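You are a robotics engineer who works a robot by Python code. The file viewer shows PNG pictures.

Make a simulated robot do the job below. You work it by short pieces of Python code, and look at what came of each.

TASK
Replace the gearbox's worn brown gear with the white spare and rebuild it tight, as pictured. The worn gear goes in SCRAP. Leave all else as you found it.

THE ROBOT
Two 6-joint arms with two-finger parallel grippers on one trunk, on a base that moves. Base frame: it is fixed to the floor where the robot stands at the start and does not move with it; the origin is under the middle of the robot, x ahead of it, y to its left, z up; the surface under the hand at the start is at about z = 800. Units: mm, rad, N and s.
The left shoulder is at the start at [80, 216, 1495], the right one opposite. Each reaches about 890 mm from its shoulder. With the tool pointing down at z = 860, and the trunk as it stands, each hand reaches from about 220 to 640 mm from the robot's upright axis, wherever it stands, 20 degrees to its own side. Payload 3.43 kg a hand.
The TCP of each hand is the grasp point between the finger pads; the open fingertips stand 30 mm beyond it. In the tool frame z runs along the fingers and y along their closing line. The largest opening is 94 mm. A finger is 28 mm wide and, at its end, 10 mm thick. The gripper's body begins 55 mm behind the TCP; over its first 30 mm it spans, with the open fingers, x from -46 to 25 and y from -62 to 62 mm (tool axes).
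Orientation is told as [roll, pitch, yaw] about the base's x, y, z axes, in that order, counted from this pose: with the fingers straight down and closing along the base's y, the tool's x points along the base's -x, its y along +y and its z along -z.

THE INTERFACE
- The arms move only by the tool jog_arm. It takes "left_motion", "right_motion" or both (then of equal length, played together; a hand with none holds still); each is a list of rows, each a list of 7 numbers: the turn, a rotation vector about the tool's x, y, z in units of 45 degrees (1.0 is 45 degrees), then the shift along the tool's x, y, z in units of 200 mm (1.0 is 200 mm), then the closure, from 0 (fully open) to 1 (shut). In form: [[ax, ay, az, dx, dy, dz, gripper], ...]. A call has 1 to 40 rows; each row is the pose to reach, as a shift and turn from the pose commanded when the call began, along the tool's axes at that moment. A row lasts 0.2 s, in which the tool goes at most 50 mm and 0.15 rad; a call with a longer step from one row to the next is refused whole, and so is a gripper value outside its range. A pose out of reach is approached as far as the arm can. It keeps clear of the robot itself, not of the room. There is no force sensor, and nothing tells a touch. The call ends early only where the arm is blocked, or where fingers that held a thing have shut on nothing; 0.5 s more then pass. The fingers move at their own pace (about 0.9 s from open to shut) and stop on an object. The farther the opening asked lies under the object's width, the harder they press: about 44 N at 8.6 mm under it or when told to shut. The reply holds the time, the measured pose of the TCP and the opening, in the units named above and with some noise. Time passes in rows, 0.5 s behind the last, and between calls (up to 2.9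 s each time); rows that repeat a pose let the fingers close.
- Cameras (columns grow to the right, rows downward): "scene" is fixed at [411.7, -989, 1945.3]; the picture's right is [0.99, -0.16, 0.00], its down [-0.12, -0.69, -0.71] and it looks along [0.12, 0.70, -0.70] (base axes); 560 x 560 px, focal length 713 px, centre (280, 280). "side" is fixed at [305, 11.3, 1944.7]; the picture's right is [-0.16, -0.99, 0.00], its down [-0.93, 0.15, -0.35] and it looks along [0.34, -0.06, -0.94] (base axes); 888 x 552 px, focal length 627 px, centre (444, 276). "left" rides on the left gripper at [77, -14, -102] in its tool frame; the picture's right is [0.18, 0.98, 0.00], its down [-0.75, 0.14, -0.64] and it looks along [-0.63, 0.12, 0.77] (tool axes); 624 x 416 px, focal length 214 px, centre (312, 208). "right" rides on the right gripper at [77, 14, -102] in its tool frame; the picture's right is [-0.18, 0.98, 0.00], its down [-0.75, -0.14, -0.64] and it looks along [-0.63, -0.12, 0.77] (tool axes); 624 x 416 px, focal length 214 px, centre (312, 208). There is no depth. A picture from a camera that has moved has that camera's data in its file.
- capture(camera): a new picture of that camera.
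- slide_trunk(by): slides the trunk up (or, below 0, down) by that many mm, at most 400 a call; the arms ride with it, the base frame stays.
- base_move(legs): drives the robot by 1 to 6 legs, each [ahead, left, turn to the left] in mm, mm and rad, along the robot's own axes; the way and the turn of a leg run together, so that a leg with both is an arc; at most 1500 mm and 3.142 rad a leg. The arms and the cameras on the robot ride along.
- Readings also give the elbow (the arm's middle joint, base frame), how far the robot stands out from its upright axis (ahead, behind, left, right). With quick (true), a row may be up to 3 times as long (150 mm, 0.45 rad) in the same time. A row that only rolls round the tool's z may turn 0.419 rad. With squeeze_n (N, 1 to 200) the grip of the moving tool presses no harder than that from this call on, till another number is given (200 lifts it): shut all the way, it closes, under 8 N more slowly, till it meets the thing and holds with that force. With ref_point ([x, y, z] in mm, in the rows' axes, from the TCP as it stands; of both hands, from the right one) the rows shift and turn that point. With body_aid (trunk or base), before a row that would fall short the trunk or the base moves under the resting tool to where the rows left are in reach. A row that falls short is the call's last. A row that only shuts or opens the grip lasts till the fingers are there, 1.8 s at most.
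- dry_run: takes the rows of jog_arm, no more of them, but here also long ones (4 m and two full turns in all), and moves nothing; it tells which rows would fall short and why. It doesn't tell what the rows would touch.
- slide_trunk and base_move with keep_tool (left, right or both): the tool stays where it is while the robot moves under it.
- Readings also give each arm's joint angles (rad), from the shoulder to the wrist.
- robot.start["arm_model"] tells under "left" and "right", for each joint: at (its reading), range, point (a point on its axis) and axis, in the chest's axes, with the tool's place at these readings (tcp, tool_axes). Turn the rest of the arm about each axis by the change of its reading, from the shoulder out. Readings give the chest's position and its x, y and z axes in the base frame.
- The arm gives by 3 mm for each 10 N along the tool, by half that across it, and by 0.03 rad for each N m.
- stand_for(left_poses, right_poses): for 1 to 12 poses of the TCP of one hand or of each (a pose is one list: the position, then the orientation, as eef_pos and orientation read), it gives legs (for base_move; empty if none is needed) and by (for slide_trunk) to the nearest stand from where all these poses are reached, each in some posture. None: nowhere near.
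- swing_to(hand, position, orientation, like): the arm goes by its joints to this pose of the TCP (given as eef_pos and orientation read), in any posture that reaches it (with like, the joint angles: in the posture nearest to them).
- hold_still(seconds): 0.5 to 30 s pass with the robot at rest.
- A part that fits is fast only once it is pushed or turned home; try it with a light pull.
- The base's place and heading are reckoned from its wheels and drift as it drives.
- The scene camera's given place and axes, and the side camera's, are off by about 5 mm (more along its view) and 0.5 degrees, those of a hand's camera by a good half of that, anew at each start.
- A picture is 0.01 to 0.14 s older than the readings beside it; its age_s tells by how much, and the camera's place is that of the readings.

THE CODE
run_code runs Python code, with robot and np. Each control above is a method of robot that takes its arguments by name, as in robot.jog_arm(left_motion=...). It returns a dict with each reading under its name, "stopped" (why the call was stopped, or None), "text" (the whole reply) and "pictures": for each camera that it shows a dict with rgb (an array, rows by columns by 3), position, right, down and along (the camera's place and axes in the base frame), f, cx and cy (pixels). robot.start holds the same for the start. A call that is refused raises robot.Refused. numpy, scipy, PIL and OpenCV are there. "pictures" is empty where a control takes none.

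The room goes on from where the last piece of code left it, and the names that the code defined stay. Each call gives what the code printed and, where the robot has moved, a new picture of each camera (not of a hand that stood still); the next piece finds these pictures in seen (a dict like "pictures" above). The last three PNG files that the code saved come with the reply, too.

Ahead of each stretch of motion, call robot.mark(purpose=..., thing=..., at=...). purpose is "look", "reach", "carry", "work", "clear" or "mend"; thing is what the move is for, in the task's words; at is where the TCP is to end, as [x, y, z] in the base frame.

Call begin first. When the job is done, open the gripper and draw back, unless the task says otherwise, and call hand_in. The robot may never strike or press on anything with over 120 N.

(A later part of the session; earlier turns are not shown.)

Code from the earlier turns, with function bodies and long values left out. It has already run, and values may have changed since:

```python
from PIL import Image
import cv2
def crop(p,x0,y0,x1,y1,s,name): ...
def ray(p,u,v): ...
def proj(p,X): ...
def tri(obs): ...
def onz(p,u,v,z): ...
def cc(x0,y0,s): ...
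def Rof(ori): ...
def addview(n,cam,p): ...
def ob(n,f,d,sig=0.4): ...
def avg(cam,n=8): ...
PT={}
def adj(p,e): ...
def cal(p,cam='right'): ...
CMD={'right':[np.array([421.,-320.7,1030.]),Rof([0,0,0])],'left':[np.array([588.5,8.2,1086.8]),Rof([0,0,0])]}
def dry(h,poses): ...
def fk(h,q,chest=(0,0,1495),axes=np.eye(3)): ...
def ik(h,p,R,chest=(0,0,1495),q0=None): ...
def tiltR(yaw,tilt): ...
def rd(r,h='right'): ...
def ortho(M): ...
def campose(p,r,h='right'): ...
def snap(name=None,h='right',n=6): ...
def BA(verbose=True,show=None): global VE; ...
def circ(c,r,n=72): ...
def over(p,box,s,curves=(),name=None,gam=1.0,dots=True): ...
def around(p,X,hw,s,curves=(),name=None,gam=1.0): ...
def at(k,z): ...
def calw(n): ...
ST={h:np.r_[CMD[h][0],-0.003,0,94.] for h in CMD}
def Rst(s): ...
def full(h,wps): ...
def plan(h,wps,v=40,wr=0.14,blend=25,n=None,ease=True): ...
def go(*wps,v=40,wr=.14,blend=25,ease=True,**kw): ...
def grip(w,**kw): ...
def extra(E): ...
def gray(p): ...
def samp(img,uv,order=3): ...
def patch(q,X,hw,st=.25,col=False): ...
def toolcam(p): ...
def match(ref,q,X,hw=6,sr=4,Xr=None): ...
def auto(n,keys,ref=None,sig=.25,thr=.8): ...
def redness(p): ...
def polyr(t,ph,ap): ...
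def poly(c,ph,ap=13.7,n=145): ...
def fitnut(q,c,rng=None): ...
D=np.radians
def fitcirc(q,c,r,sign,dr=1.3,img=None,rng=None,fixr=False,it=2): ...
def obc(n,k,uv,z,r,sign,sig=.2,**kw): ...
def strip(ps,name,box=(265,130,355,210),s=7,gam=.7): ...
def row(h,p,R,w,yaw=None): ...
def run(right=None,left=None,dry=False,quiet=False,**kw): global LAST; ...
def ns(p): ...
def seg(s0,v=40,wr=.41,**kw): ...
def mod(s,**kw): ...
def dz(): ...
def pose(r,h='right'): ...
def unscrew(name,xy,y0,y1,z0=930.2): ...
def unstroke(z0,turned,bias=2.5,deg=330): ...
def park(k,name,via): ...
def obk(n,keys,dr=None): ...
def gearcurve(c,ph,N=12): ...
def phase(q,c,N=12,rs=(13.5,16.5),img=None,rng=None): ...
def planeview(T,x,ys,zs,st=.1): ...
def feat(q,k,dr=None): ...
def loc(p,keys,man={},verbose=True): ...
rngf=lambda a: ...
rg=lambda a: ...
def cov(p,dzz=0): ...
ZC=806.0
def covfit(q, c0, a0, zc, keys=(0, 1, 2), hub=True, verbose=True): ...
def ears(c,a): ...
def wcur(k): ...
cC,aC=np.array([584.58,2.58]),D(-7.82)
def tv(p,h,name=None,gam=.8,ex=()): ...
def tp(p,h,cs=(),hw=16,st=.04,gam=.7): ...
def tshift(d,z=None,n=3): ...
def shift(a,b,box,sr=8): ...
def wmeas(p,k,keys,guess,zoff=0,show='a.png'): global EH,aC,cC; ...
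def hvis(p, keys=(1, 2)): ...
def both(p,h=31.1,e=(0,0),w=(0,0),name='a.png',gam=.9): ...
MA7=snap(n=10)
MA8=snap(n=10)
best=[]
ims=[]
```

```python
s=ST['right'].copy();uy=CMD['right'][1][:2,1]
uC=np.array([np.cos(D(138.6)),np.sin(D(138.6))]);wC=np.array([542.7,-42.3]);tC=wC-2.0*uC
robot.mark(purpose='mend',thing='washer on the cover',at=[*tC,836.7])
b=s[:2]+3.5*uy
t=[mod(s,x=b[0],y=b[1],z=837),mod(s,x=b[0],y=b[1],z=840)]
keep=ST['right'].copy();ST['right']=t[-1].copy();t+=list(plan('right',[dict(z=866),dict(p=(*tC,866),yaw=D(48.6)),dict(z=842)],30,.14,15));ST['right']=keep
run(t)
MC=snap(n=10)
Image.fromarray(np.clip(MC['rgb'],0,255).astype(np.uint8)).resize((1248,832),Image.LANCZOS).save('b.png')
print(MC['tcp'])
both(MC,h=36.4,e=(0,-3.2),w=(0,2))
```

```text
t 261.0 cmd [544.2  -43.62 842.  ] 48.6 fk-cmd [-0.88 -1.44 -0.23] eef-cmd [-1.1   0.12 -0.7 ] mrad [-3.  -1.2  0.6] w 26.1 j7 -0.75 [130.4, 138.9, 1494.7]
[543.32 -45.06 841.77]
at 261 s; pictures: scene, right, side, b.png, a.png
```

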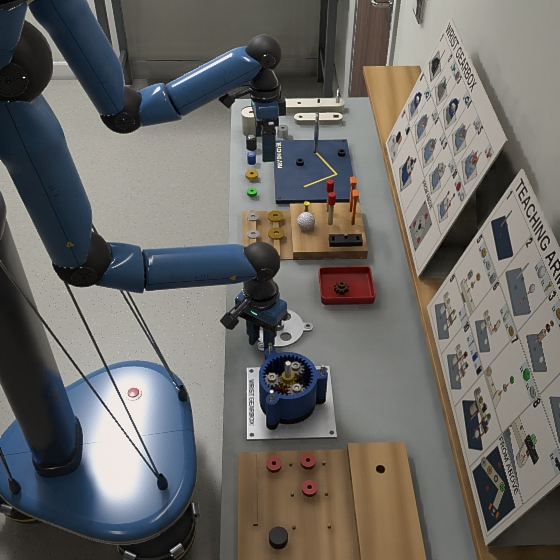

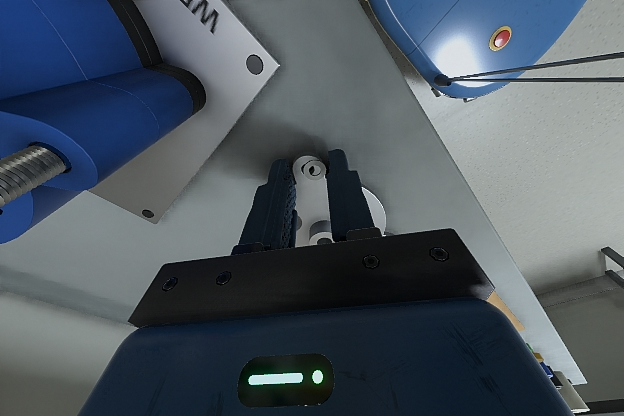

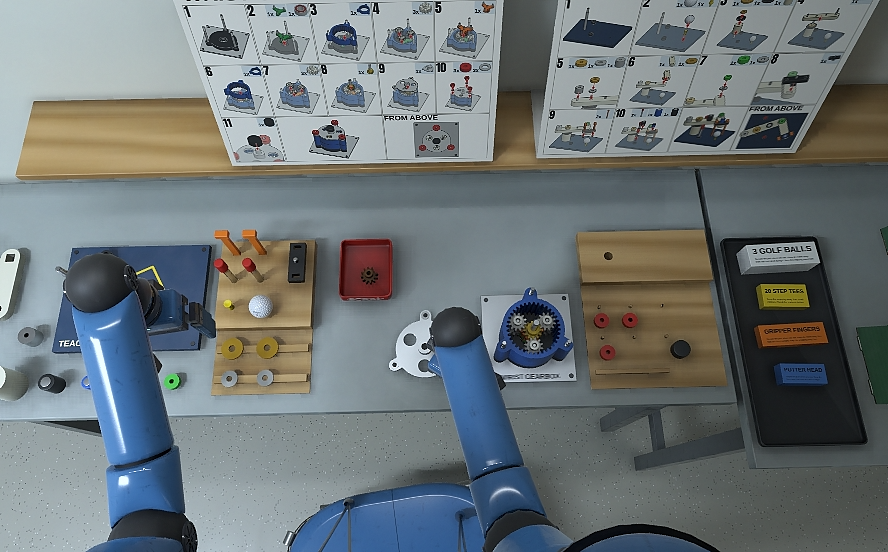

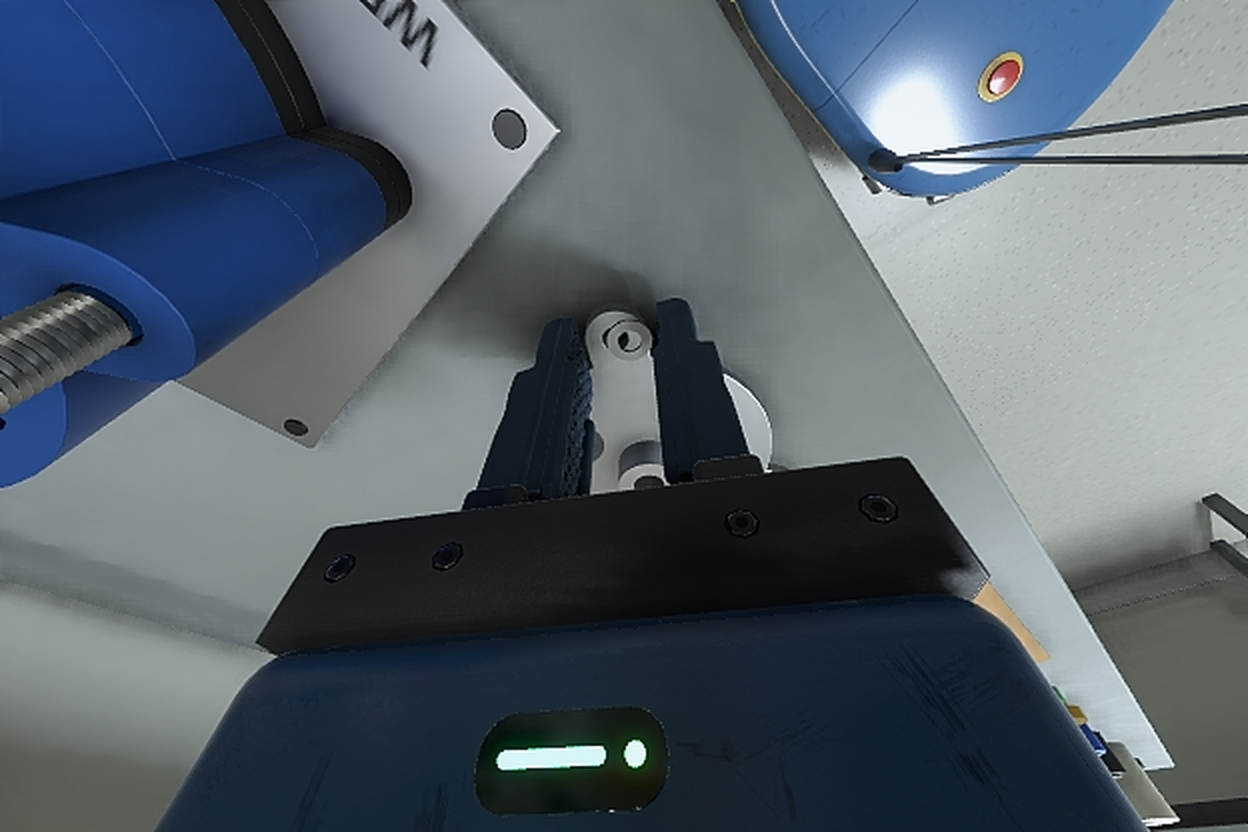

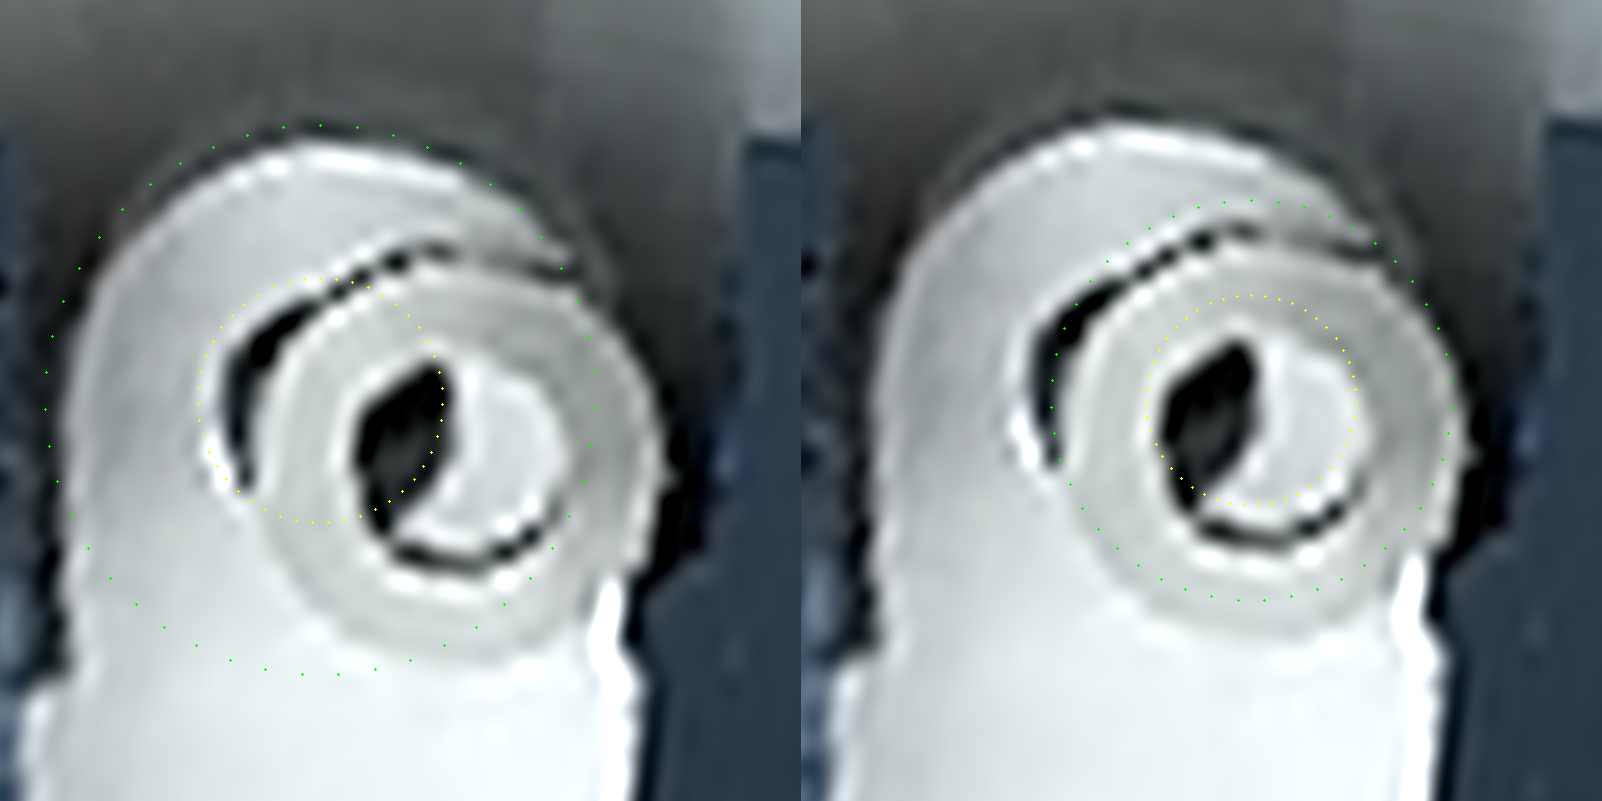

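```python
def wp(p,c,cs=(),hw=16,st=.04,gam=.9):
    q=cal(p);a=patch(q,np.array(c,float),hw,st,True);a=np.clip(a/np.percentile(a,98),0,1)**gam*255;a=a.astype(np.uint8).copy()
    for i,(cc_,r) in enumerate(cs):
        for x,y,_ in circ((cc_[0]-c[0],cc_[1]-c[1],0),r,48): cv2.circle(a,(int(round((hw-y)/st)),int(round((hw-x)/st))),1,[(0,255,0),(255,255,0),(0,255,255),(255,0,255)][i%4],-1)
    return a
q=cal(MA8);zo=hvis(MA8,keys=(0,2));print(zo,q['position'])
c_,a_=covfit(q,cC,aC,ZC+zo,keys=(0,2));E=ears(c_,a_)['C'];print(E)
w_=E+5.2*uC
Image.fromarray(np.hstack([wp(MA8,[*E,ZC+zo],[(E,11),(E,4.9)]),wp(MA8,[*E,ZC+zo+1.6],[(w_,8),(w_,4.2)])])).save('a.png')
```

```text
h fk 30.35 h vis 30.88
-0.5334747370826675 [650.01 -85.51 935.45]
win 0 [553.08   8.23] 12.14 0.1
win 2 [597.03 -28.33] 12.19 0.05
hub [585.38   2.69] 6.31 0.05
cover [585.54   2.69] -9.69 [-0.17  0.03  0.01 -0.02  0.16 -0.  ]
[544.86 -46.33]
at 261 s; pictures: a.png
```

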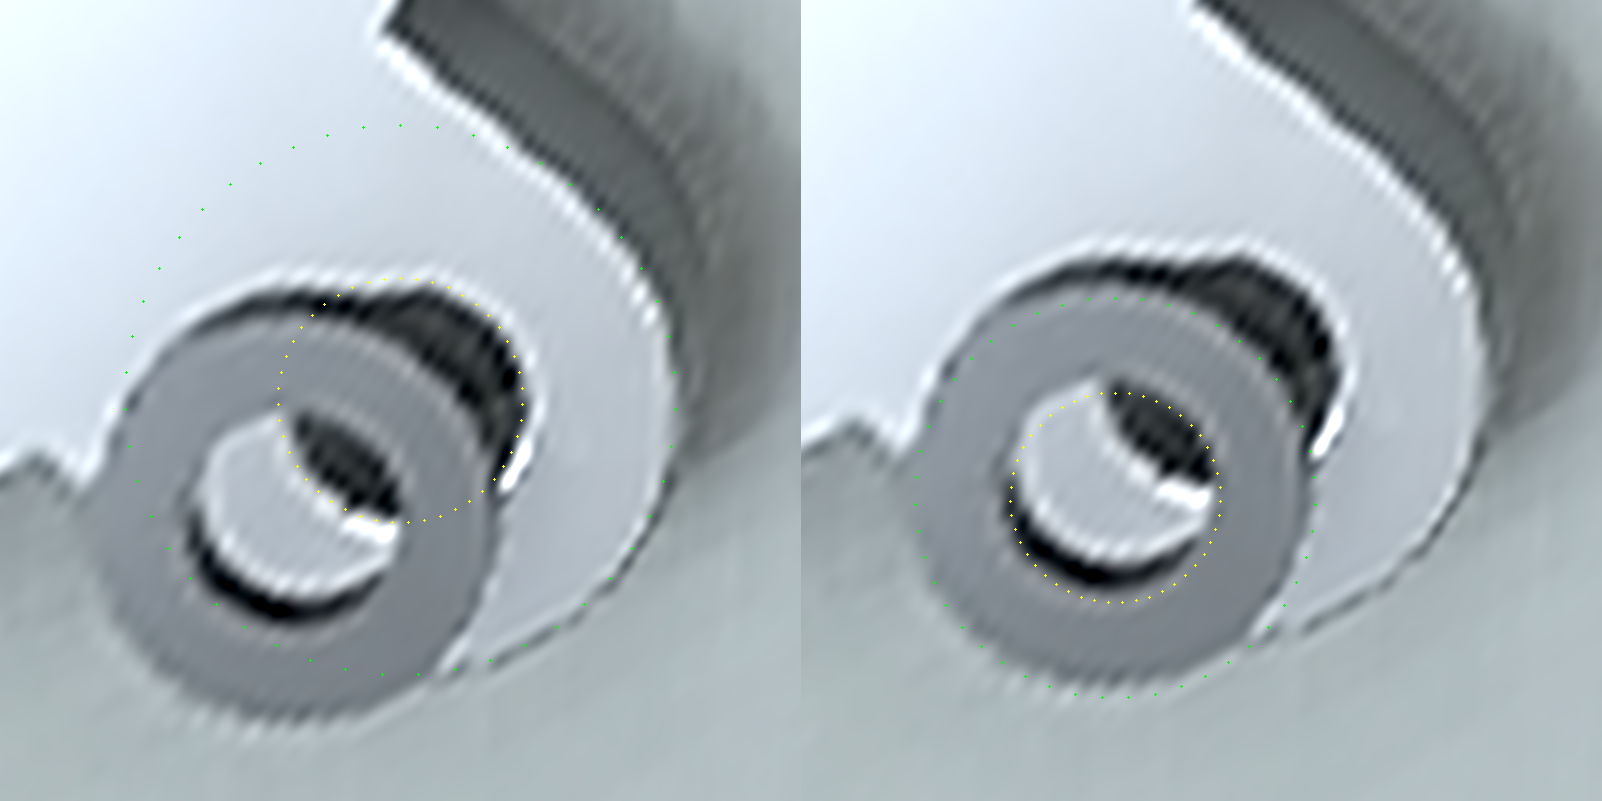

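```python
s=ST['right'].copy();b=s[:2]+[1.19,.3];u=np.array([-.621,.784])
t=seg(s,v=3,wr=.08,p=(*b,836.9),yaw=D(38.4));t+=seg(t[-1],v=2,p=tuple(b-5*u))
run(t)
MC1=snap(n=10)
both(MC1,h=31.2,e=(0,3.2),w=(0,5.6))
```

```text
t 263.1 cmd [548.5  -47.24 836.9 ] 38.4 fk-cmd [-1.74  0.14 -0.19] eef-cmd [-0.6   1.84 -2.2 ] mrad [-3.3  1.8 -0.4] w 26.1 j7 -0.578 [130.1, 139.0, 1494.7]
at 263 s; pictures: scene, right, side, a.png
```

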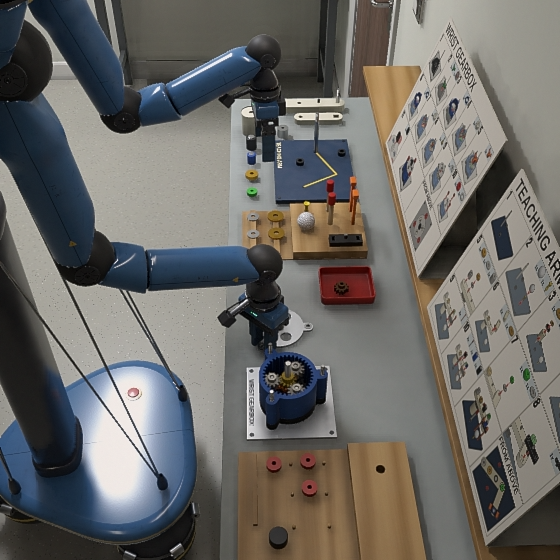

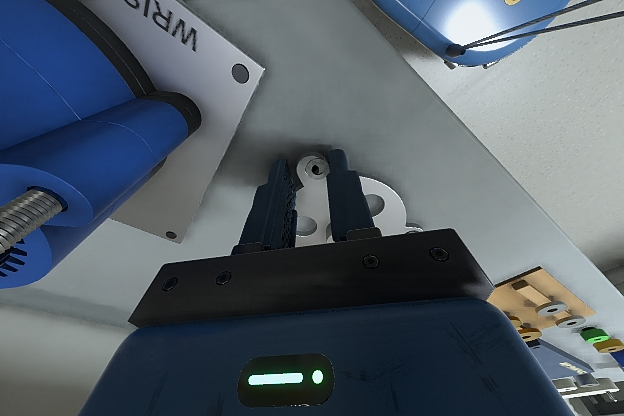

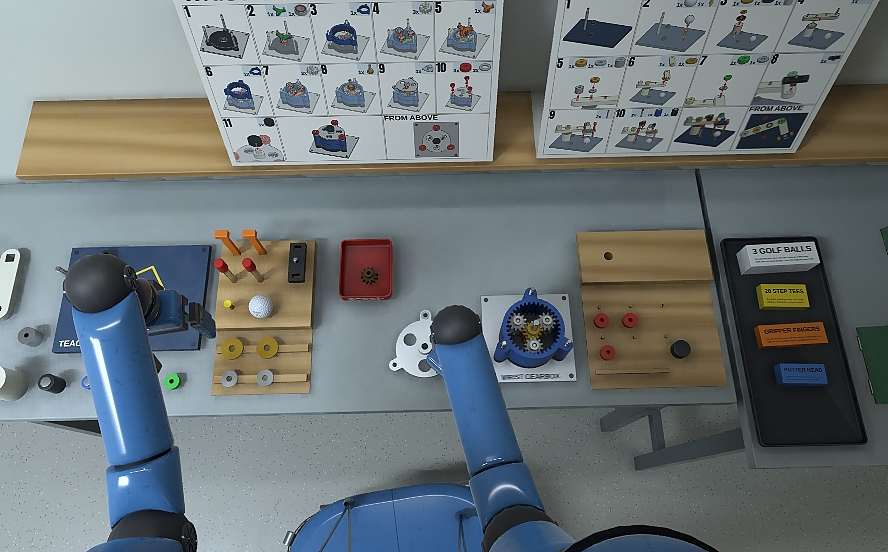

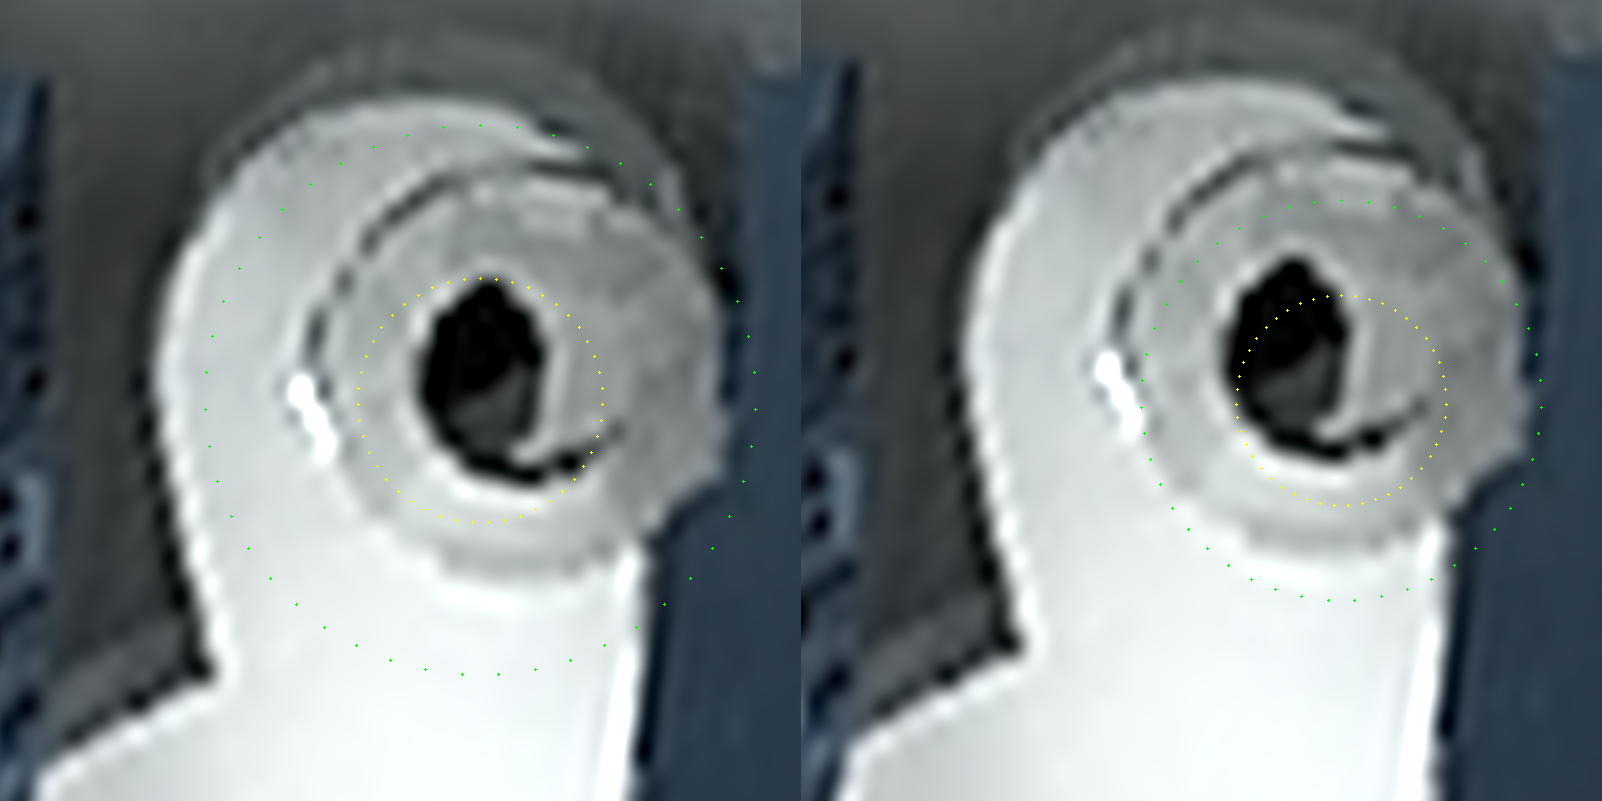

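```python
s=ST['right'].copy();d=(CMD['right'][1]@np.r_[-.9,-3.2,0])[:2]
run(seg(s,v=1.6,wr=.05,p=tuple(s[:2]+d),yaw=D(45)))
MC2=snap(n=10)
both(MC2,h=31.2,e=(1.7,4.5),w=(1.7,5.1))
```

```text
t 264.6 cmd [551.19 -49.19 836.9 ] 45.0 fk-cmd [-2.26 -1.23 -0.29] eef-cmd [-0.89 -1.01 -1.3 ] mrad [-0.4  3.1  0.9] w 26.1 j7 -0.707 [130.1, 139.0, 1494.7]
at 265 s; pictures: scene, right, side, a.png
```

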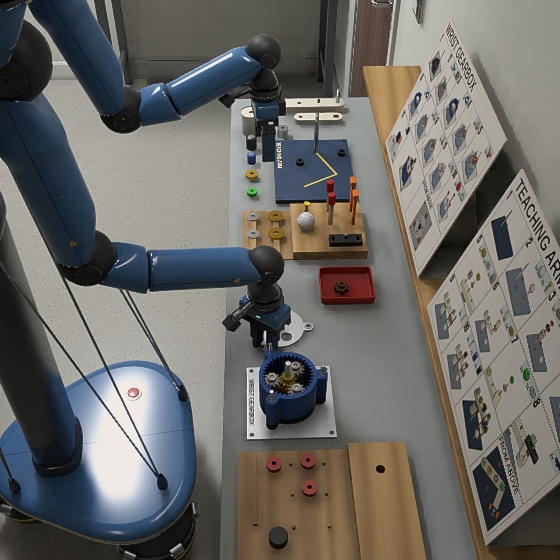

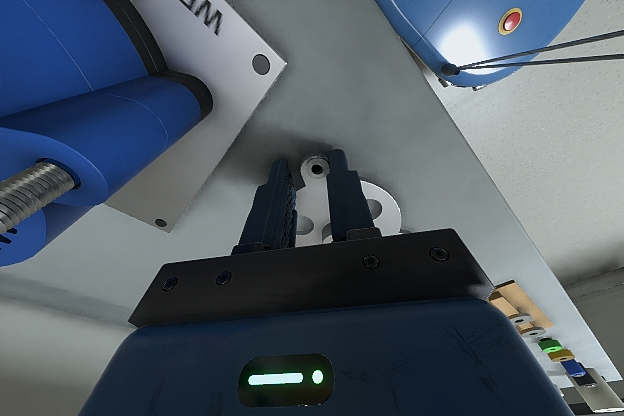

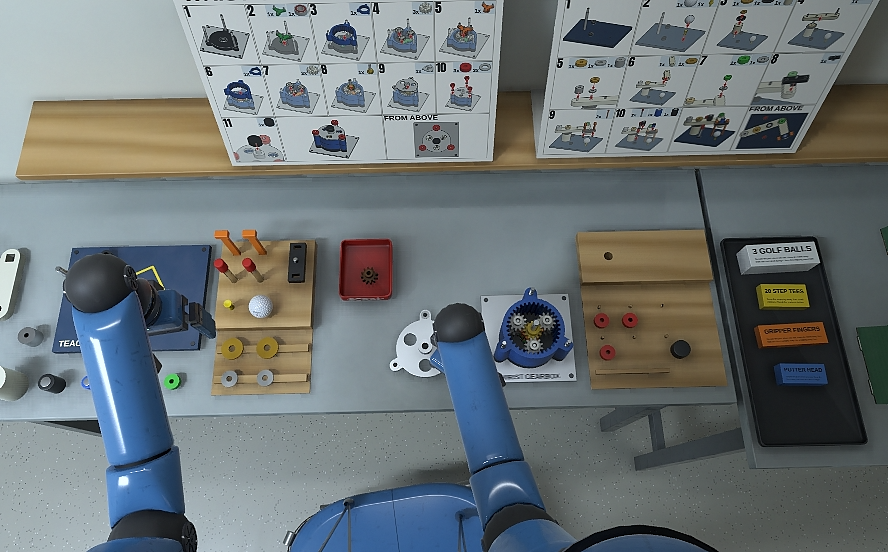

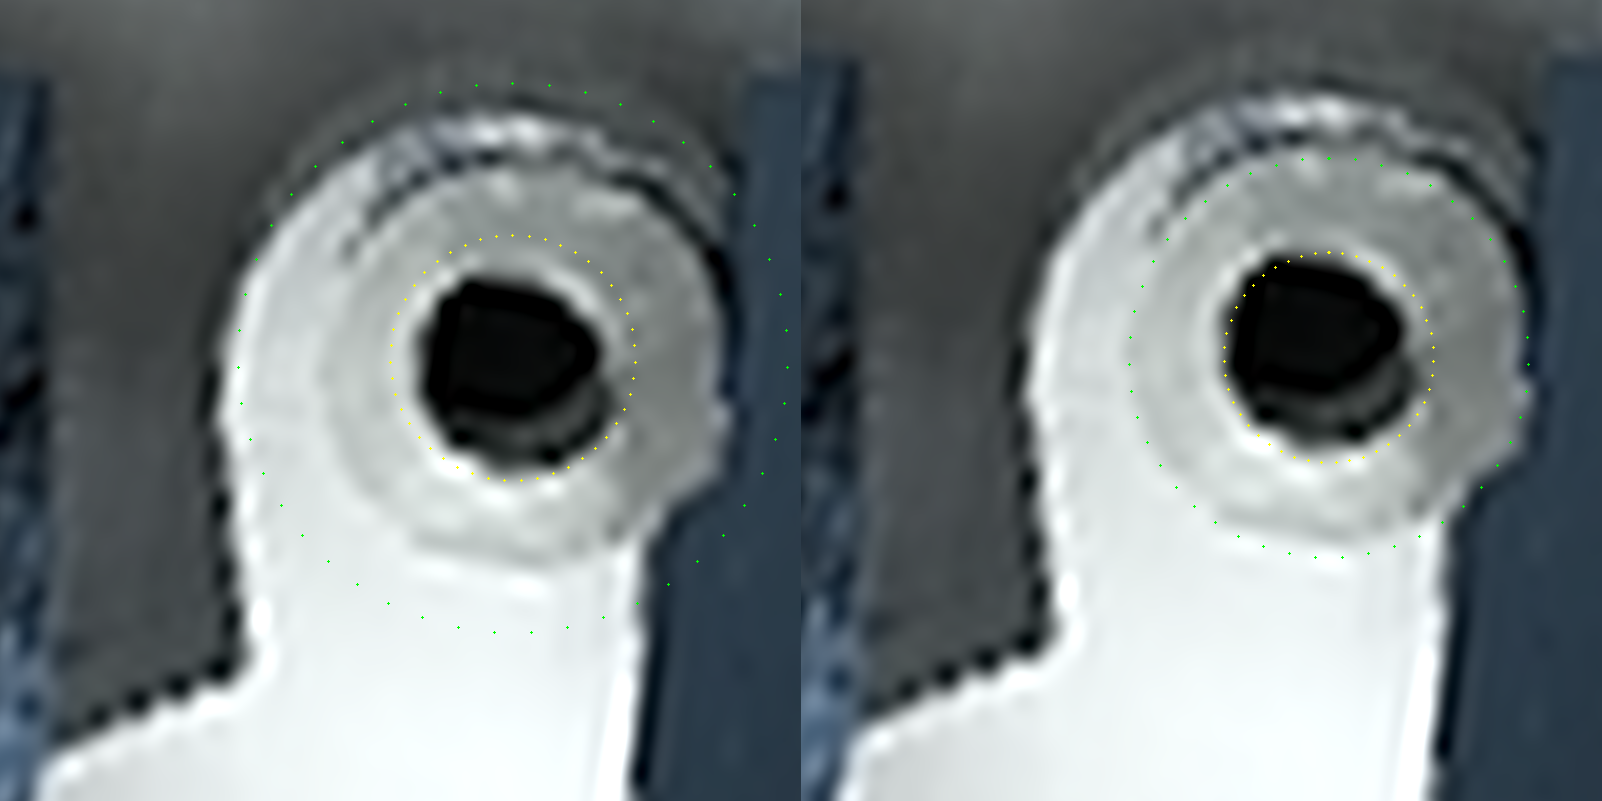

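```python
s=ST['right'].copy();wC=MC2['tcp'][:2]+(MC2['R']@np.r_[1.95,4.85,29.6])[:2];print(wC)
u=np.array([np.cos(D(185)),np.sin(D(185))]);b=wC+[1.2,.7]-2.0*u
robot.mark(purpose='mend',thing='washer on the cover',at=[*b,836.9])
t=[mod(s,x=s[0]-2.2,y=s[1]+2.2,z=837.3),mod(s,x=s[0]-2.5,y=s[1]+2.5,z=841)]
keep=ST['right'].copy();ST['right']=t[-1].copy();t+=list(plan('right',[dict(z=863,yaw=D(5)),dict(p=(*b,863),yaw=D(-65)),dict(z=842,yaw=D(-85))],14,.14,5));ST['right']=keep
run(t)
MC3=snap(n=10)
Image.fromarray(np.clip(MC3['rgb'],0,255).astype(np.uint8)).resize((1248,832),Image.LANCZOS).save('b.png')
both(MC3,h=36.4,e=(0,0),w=(0,-2))
```

```text
[544.03 -48.38]
t 269.3 cmd [547.22 -47.51 842.  ] -85.0 fk-cmd [-1.89 -0.98  0.23] eef-cmd [-0.92 -0.39  0.  ] mrad [1.8 0.2 0.6] w 26.1 j7 1.567 [130.3, 138.9, 1494.7]
at 269 s; pictures: scene, right, side, b.png, a.png
```

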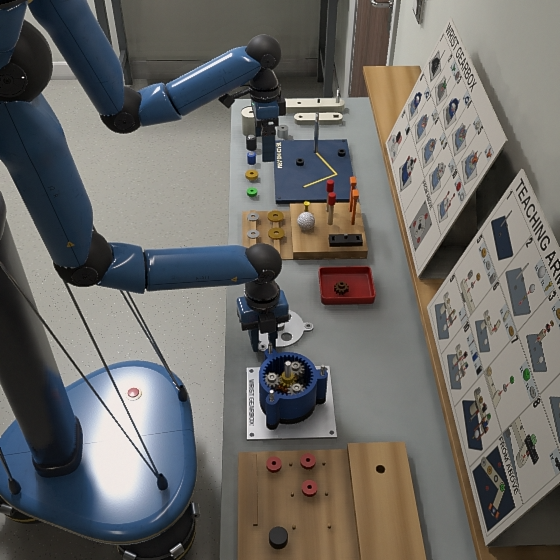

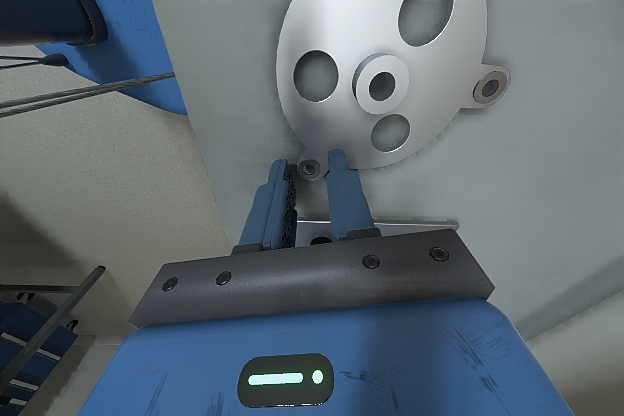

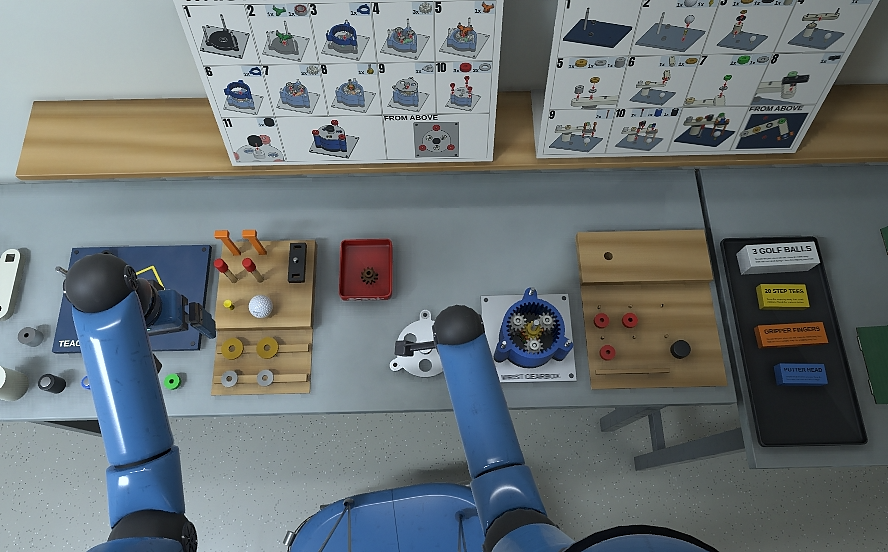

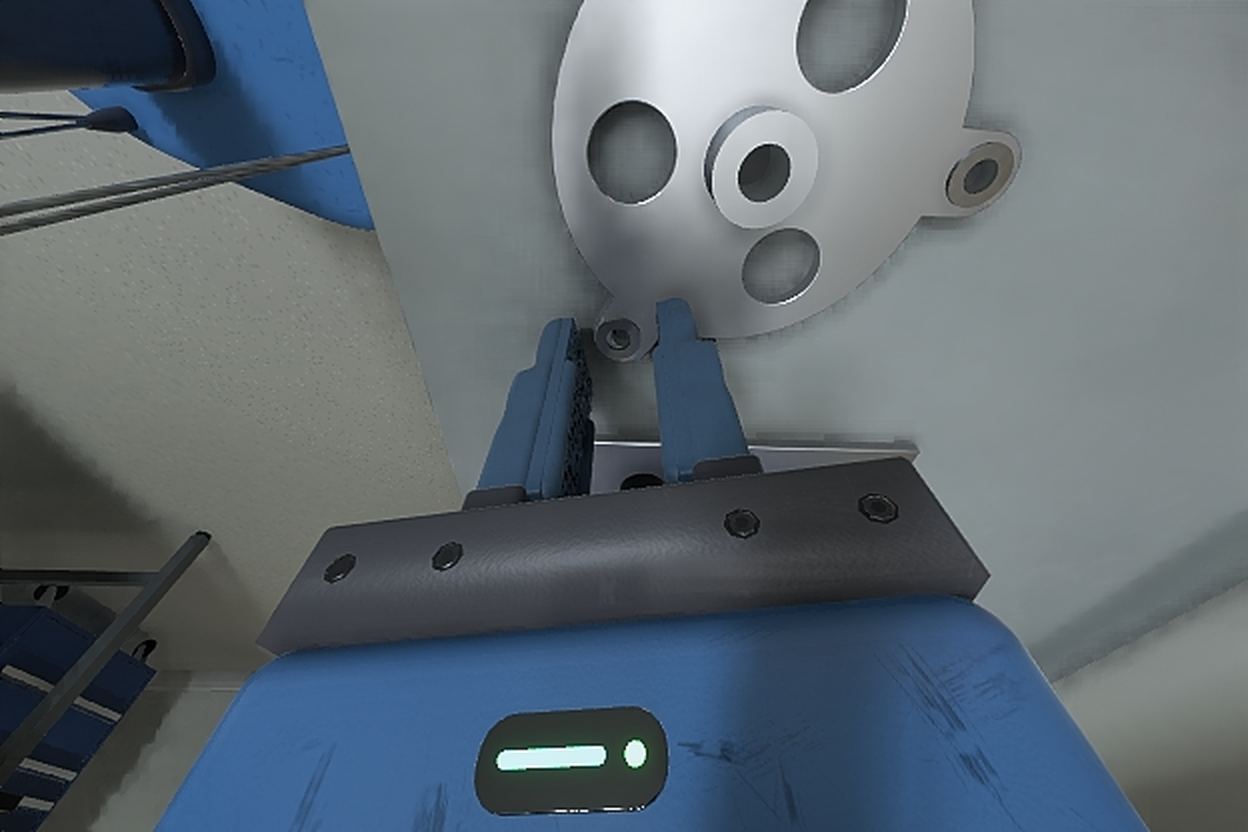

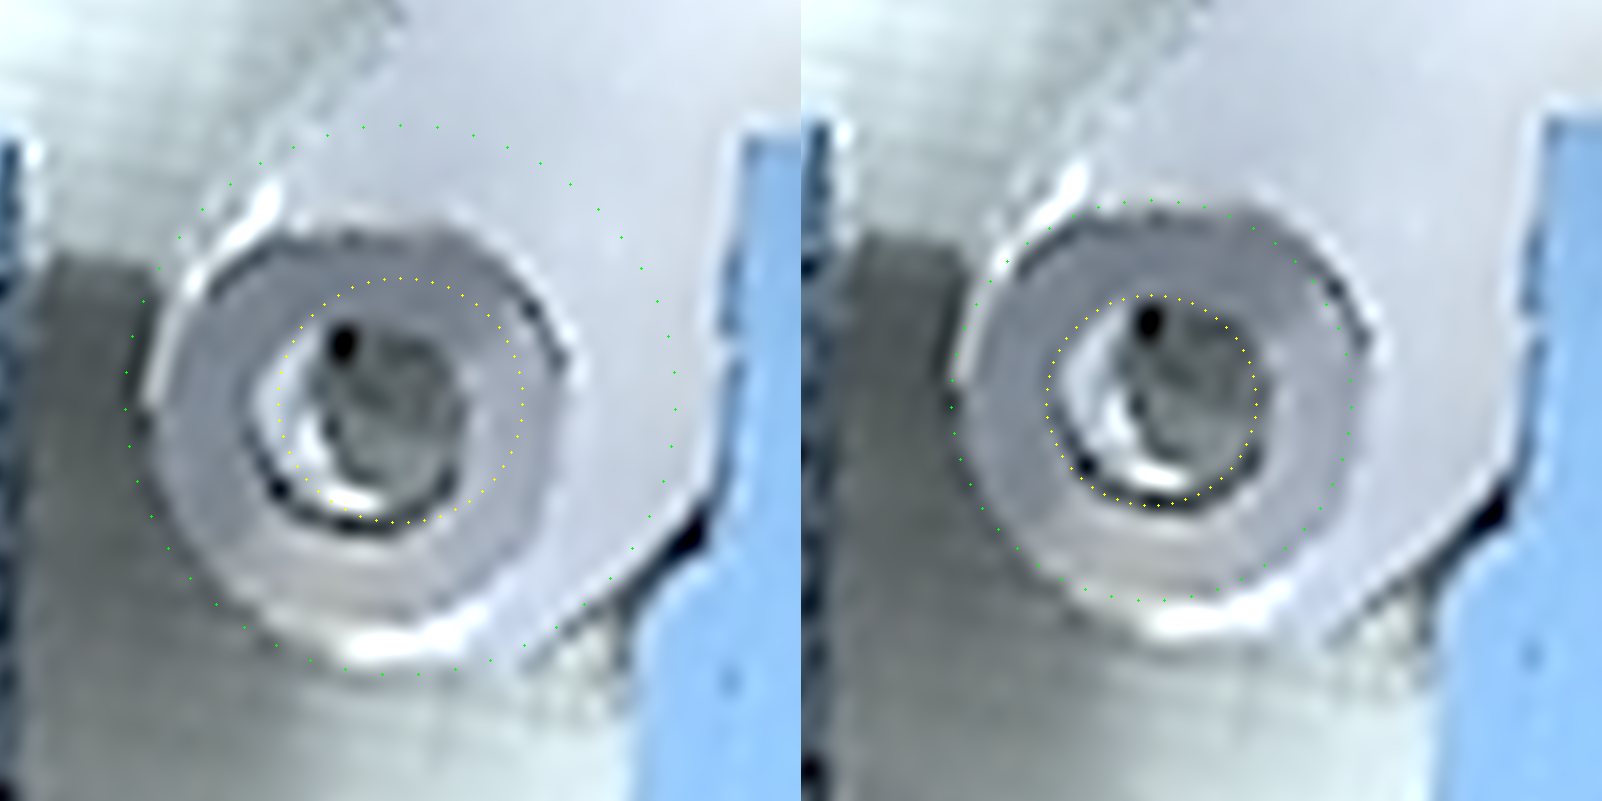

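```python
def wfit(p,keys,ks,guess={},hk=None,hub=True):
    global cC,aC
    q=cal(p);zo=hvis(p,keys=hk or keys[:2])
    cC,aC=covfit(q,cC,aC,ZC+zo,keys=keys,hub=hub);E=ears(cC,aC);ims=[]
    for k in ks:
        w_=E[k]+guess.get(k,[0,0])
        ims.append(np.hstack([wp(p,[*E[k],ZC+zo],[(E[k],11),(E[k],4.7)]),wp(p,[*E[k],ZC+zo+1.6],[(w_,8),(w_,4.2)])]))
        print(k,'hole',E[k],'in tool',p['R'].T@(np.r_[E[k],ZC+zo]-p['tcp']))
    for i,im in enumerate(ims): Image.fromarray(im).save('abc'[i]+'.png')
wfit(MC3,(0,2),'CA',{'C':[-2.3,-.3]})
```

```text
h fk 36.23 h vis 36.16
win 0 [553.79   6.98] 12.21 0.06
win 2 [598.3  -28.88] 12.19 0.05
hub [586.5    1.73] 6.49 0.05
cover [586.46   1.86] -8.92 [-0.03  0.01  0.07 -0.15 -0.04  0.13]
C hole [546.44 -47.7 ] in tool [ 0.63  1.17 36.16]
A hole [649.39  -8.02] in tool [ 31.12 107.21  36.21]
at 269 s; pictures: a.png, b.png
```

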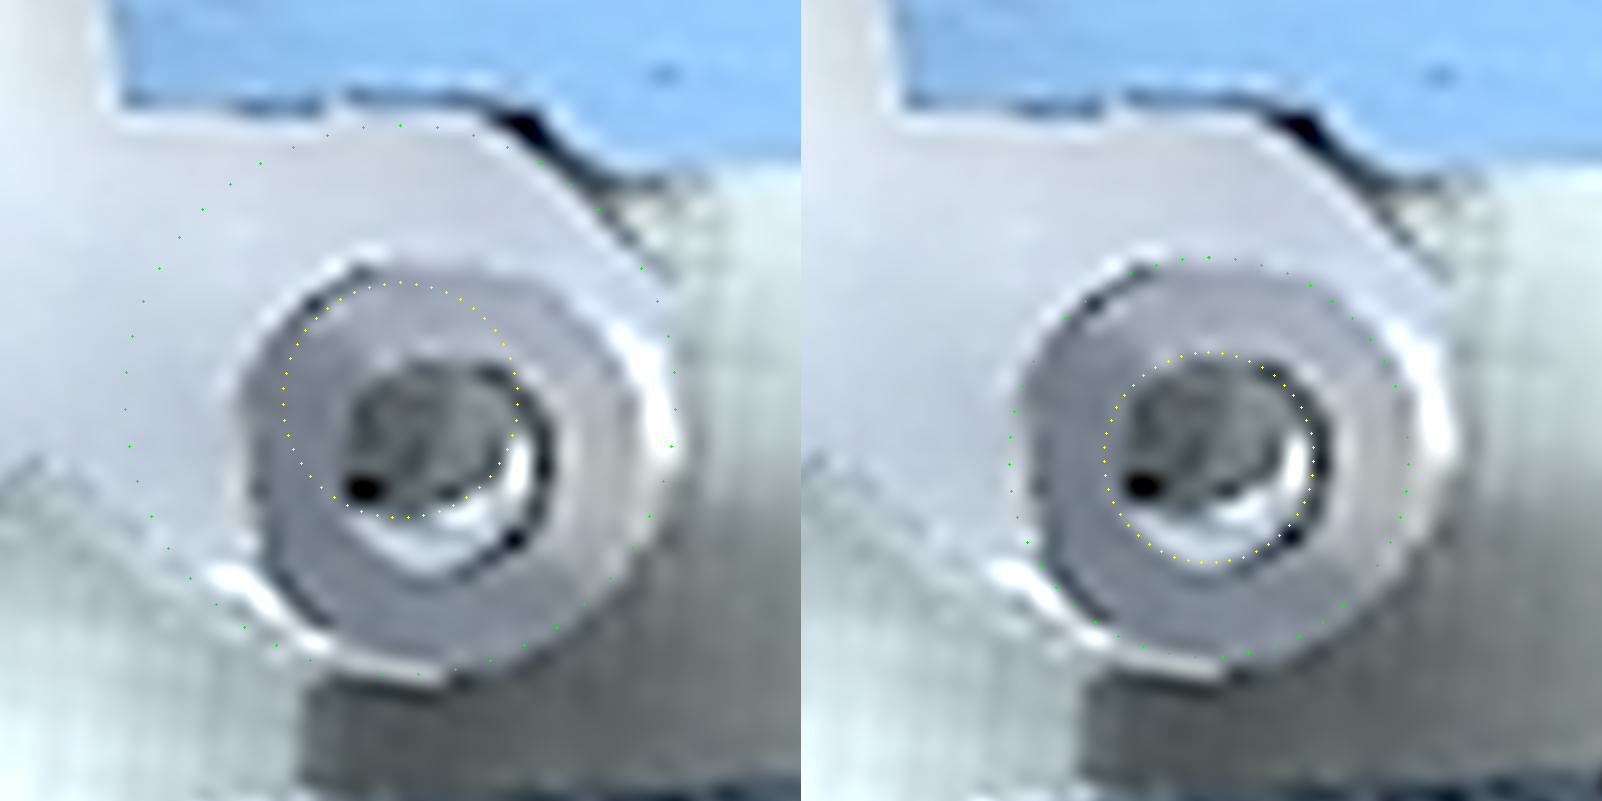

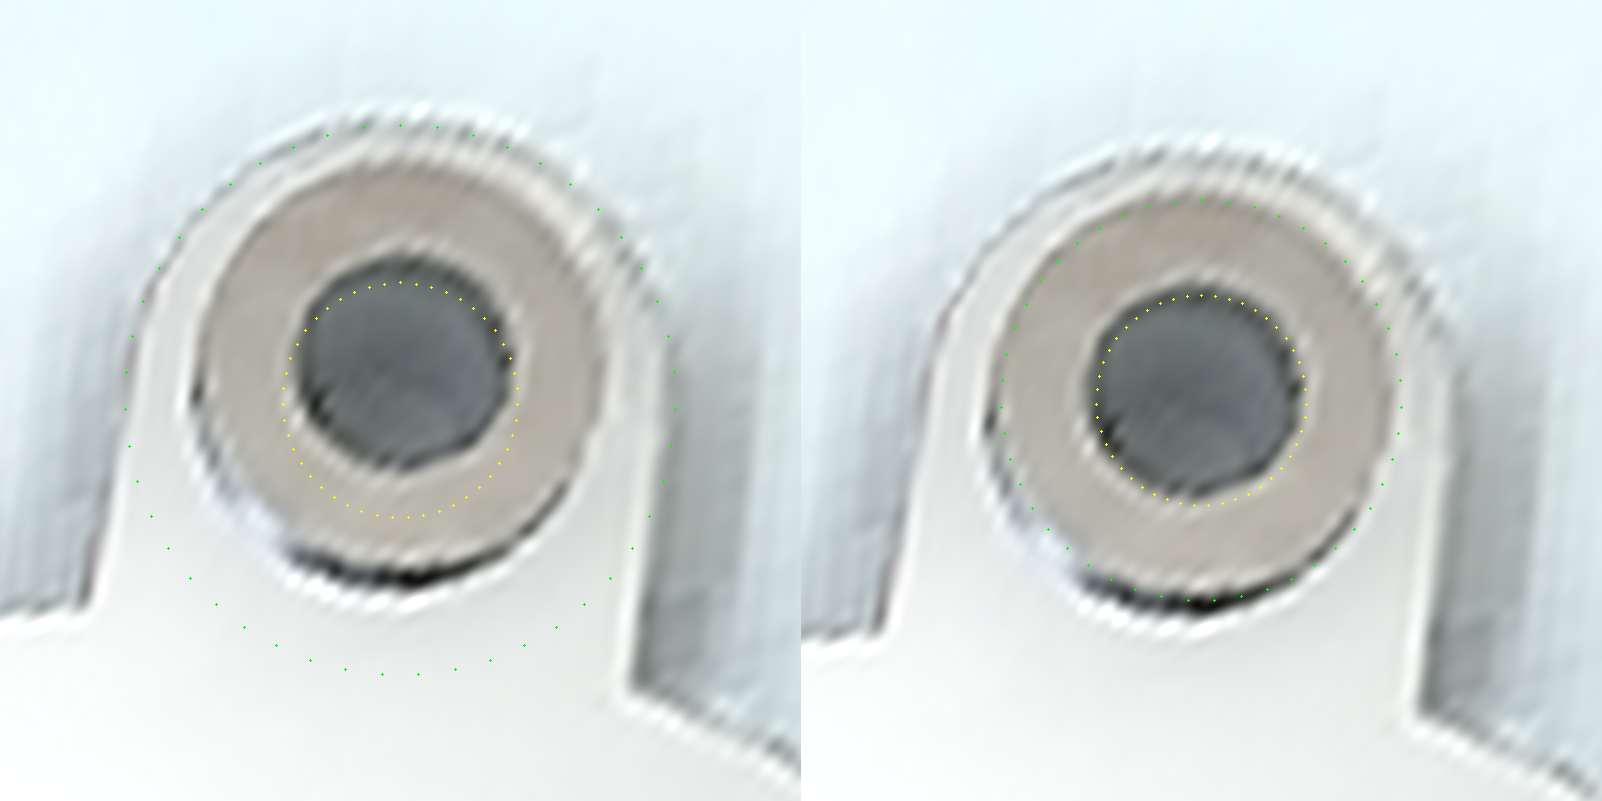

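```python
s=ST['right'].copy();u=np.array([np.cos(D(12)),np.sin(D(12))]);b=s[:2]+1.5*u
t=seg(s,v=3,wr=.08,p=(*b,836.9),yaw=D(-78));t+=seg(t[-1],v=1.8,p=tuple(s[:2]+5.3*u))
run(t)
MC4=snap(n=10)
wfit(MC4,(0,2),'C',{'C':[-.8,-.2]})
```

```text
t 271.3 cmd [552.4  -46.41 836.9 ] -78.0 fk-cmd [-1.12  0.08  0.81] eef-cmd [-0.7  -0.59 -0.5 ] mrad [-0.2  0.1  1.7] w 26.1 j7 1.45 [130.2, 138.9, 1494.7]
h fk 31.71 h vis 31.63
win 0 [554.34   6.94] 12.2 0.05
win 2 [598.92 -28.83] 12.18 0.06
hub [587.08   1.8 ] 6.48 0.05
cover [587.03   1.9 ] -8.8 [-0.02  0.03  0.07 -0.13 -0.05  0.11]
C hole [547.11 -47.74] in tool [-0.51 -4.37 31.63]
at 271 s; pictures: scene, right, side, a.png
```

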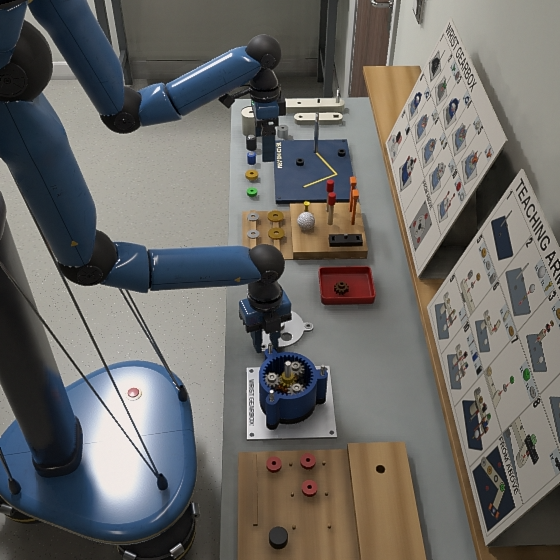

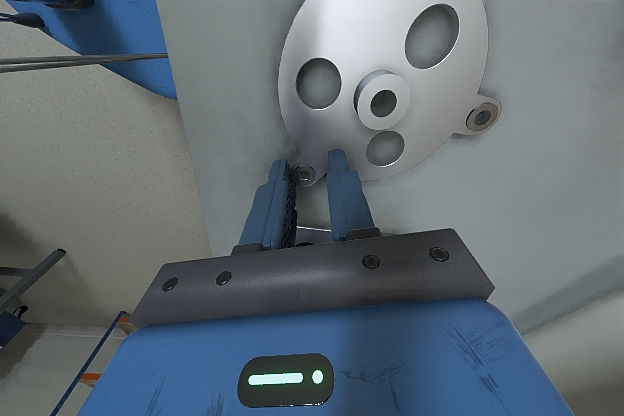

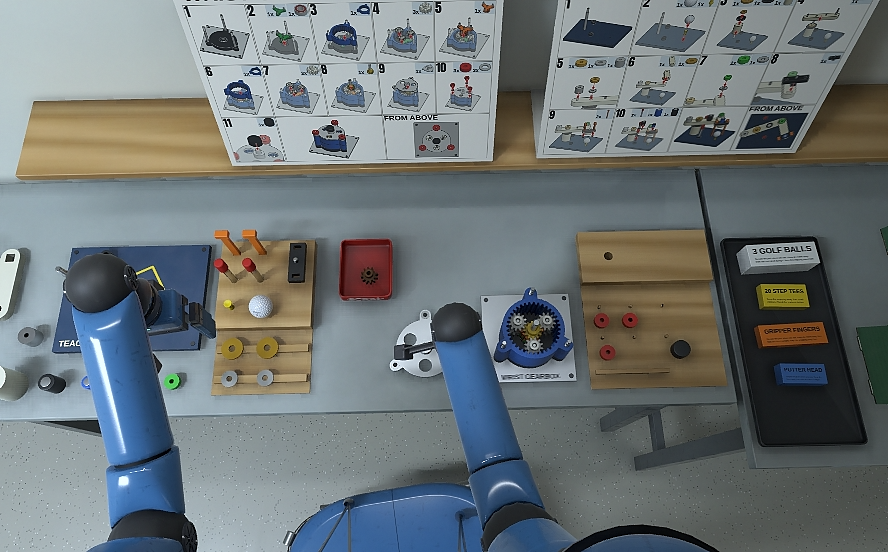

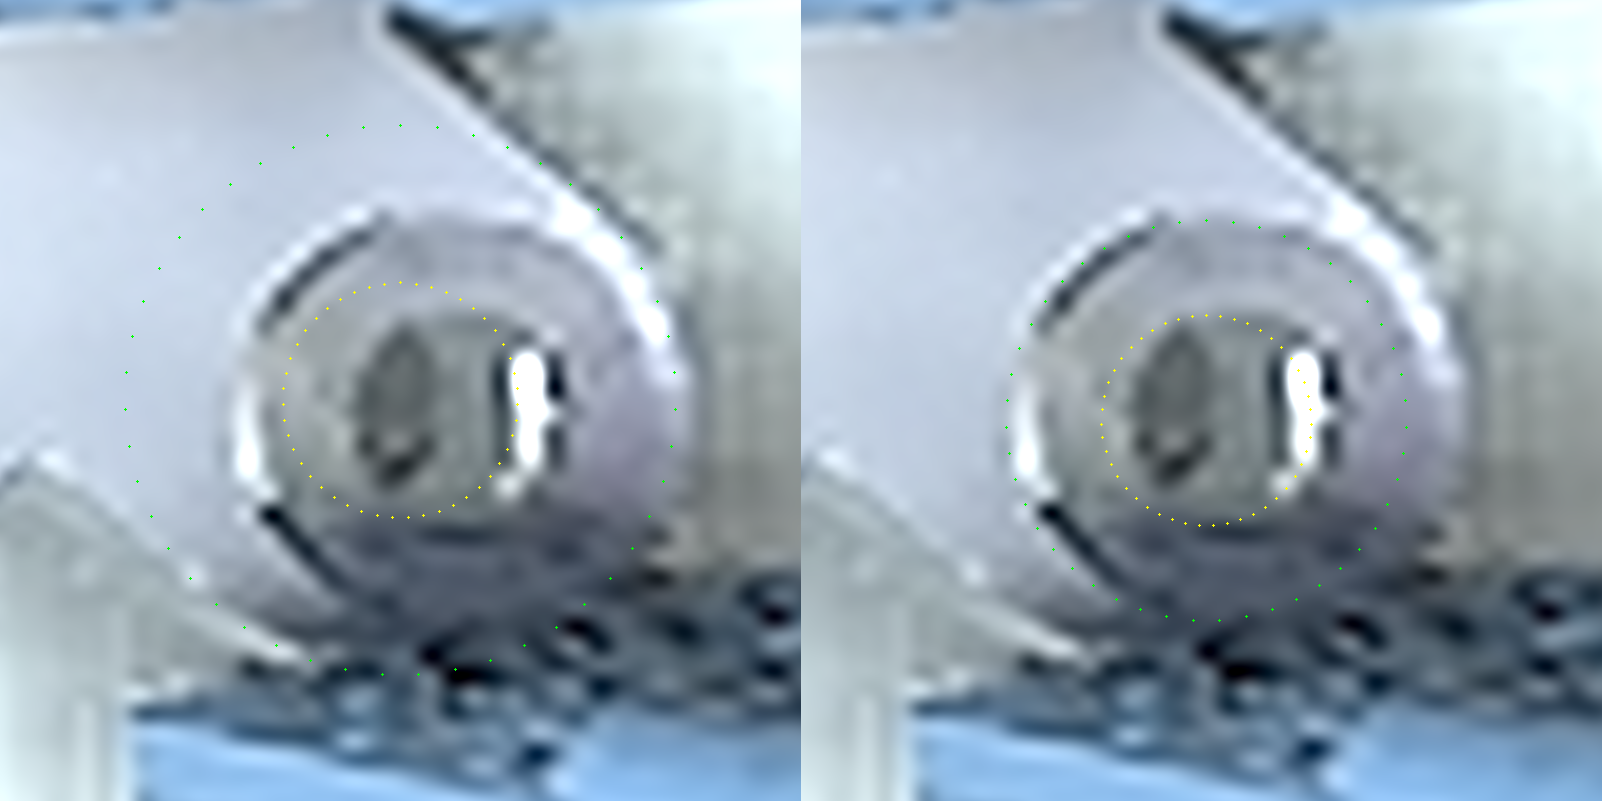

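```python
s=ST['right'].copy();wC=np.array([547.11-1.1,-47.74-1.3]);ya=D(-50)
ux=-np.array([np.cos(ya),np.sin(ya)]);uy=np.array([-np.sin(ya),np.cos(ya)])
b=wC-.5*ux+3.4*uy+[1.1,0.2]
t=seg(s,v=2,wr=.14,p=tuple(s[:2]-[2,.5]));t+=seg(t[-1],v=2,wr=.14,p=tuple(b),yaw=ya)
run(t)
MC5=snap(n=10)
wfit(MC5,(0,1),'C',{'C':[-1.1,-1.3]})
both(MC5,h=31.4,e=(0.7,-1.7),w=(.5,-3.4),name='b.png')
```

```text
t 273.4 cmd [550.04 -47.04 836.9 ] -50.0 fk-cmd [-1.36 -0.92 -0.05] eef-cmd [-1.84 -0.16 -1.4 ] mrad [-0.2  0.1 -3. ] w 26.1 j7 0.962 [130.1, 139.0, 1494.7]
h fk 30.85 h vis 31.29
win 0 [553.53   6.76] 12.2 0.05
win 1 [606.75  27.58] 12.16 0.09
hub [586.45   1.66] 6.48 0.05
cover [586.28   1.73] -8.55 [ 0.02 -0.11  0.16  0.03 -0.18  0.07]
C hole [546.58 -48.09] in tool [ 1.24 -1.69 31.29]
at 273 s; pictures: scene, right, side, a.png, b.png
```

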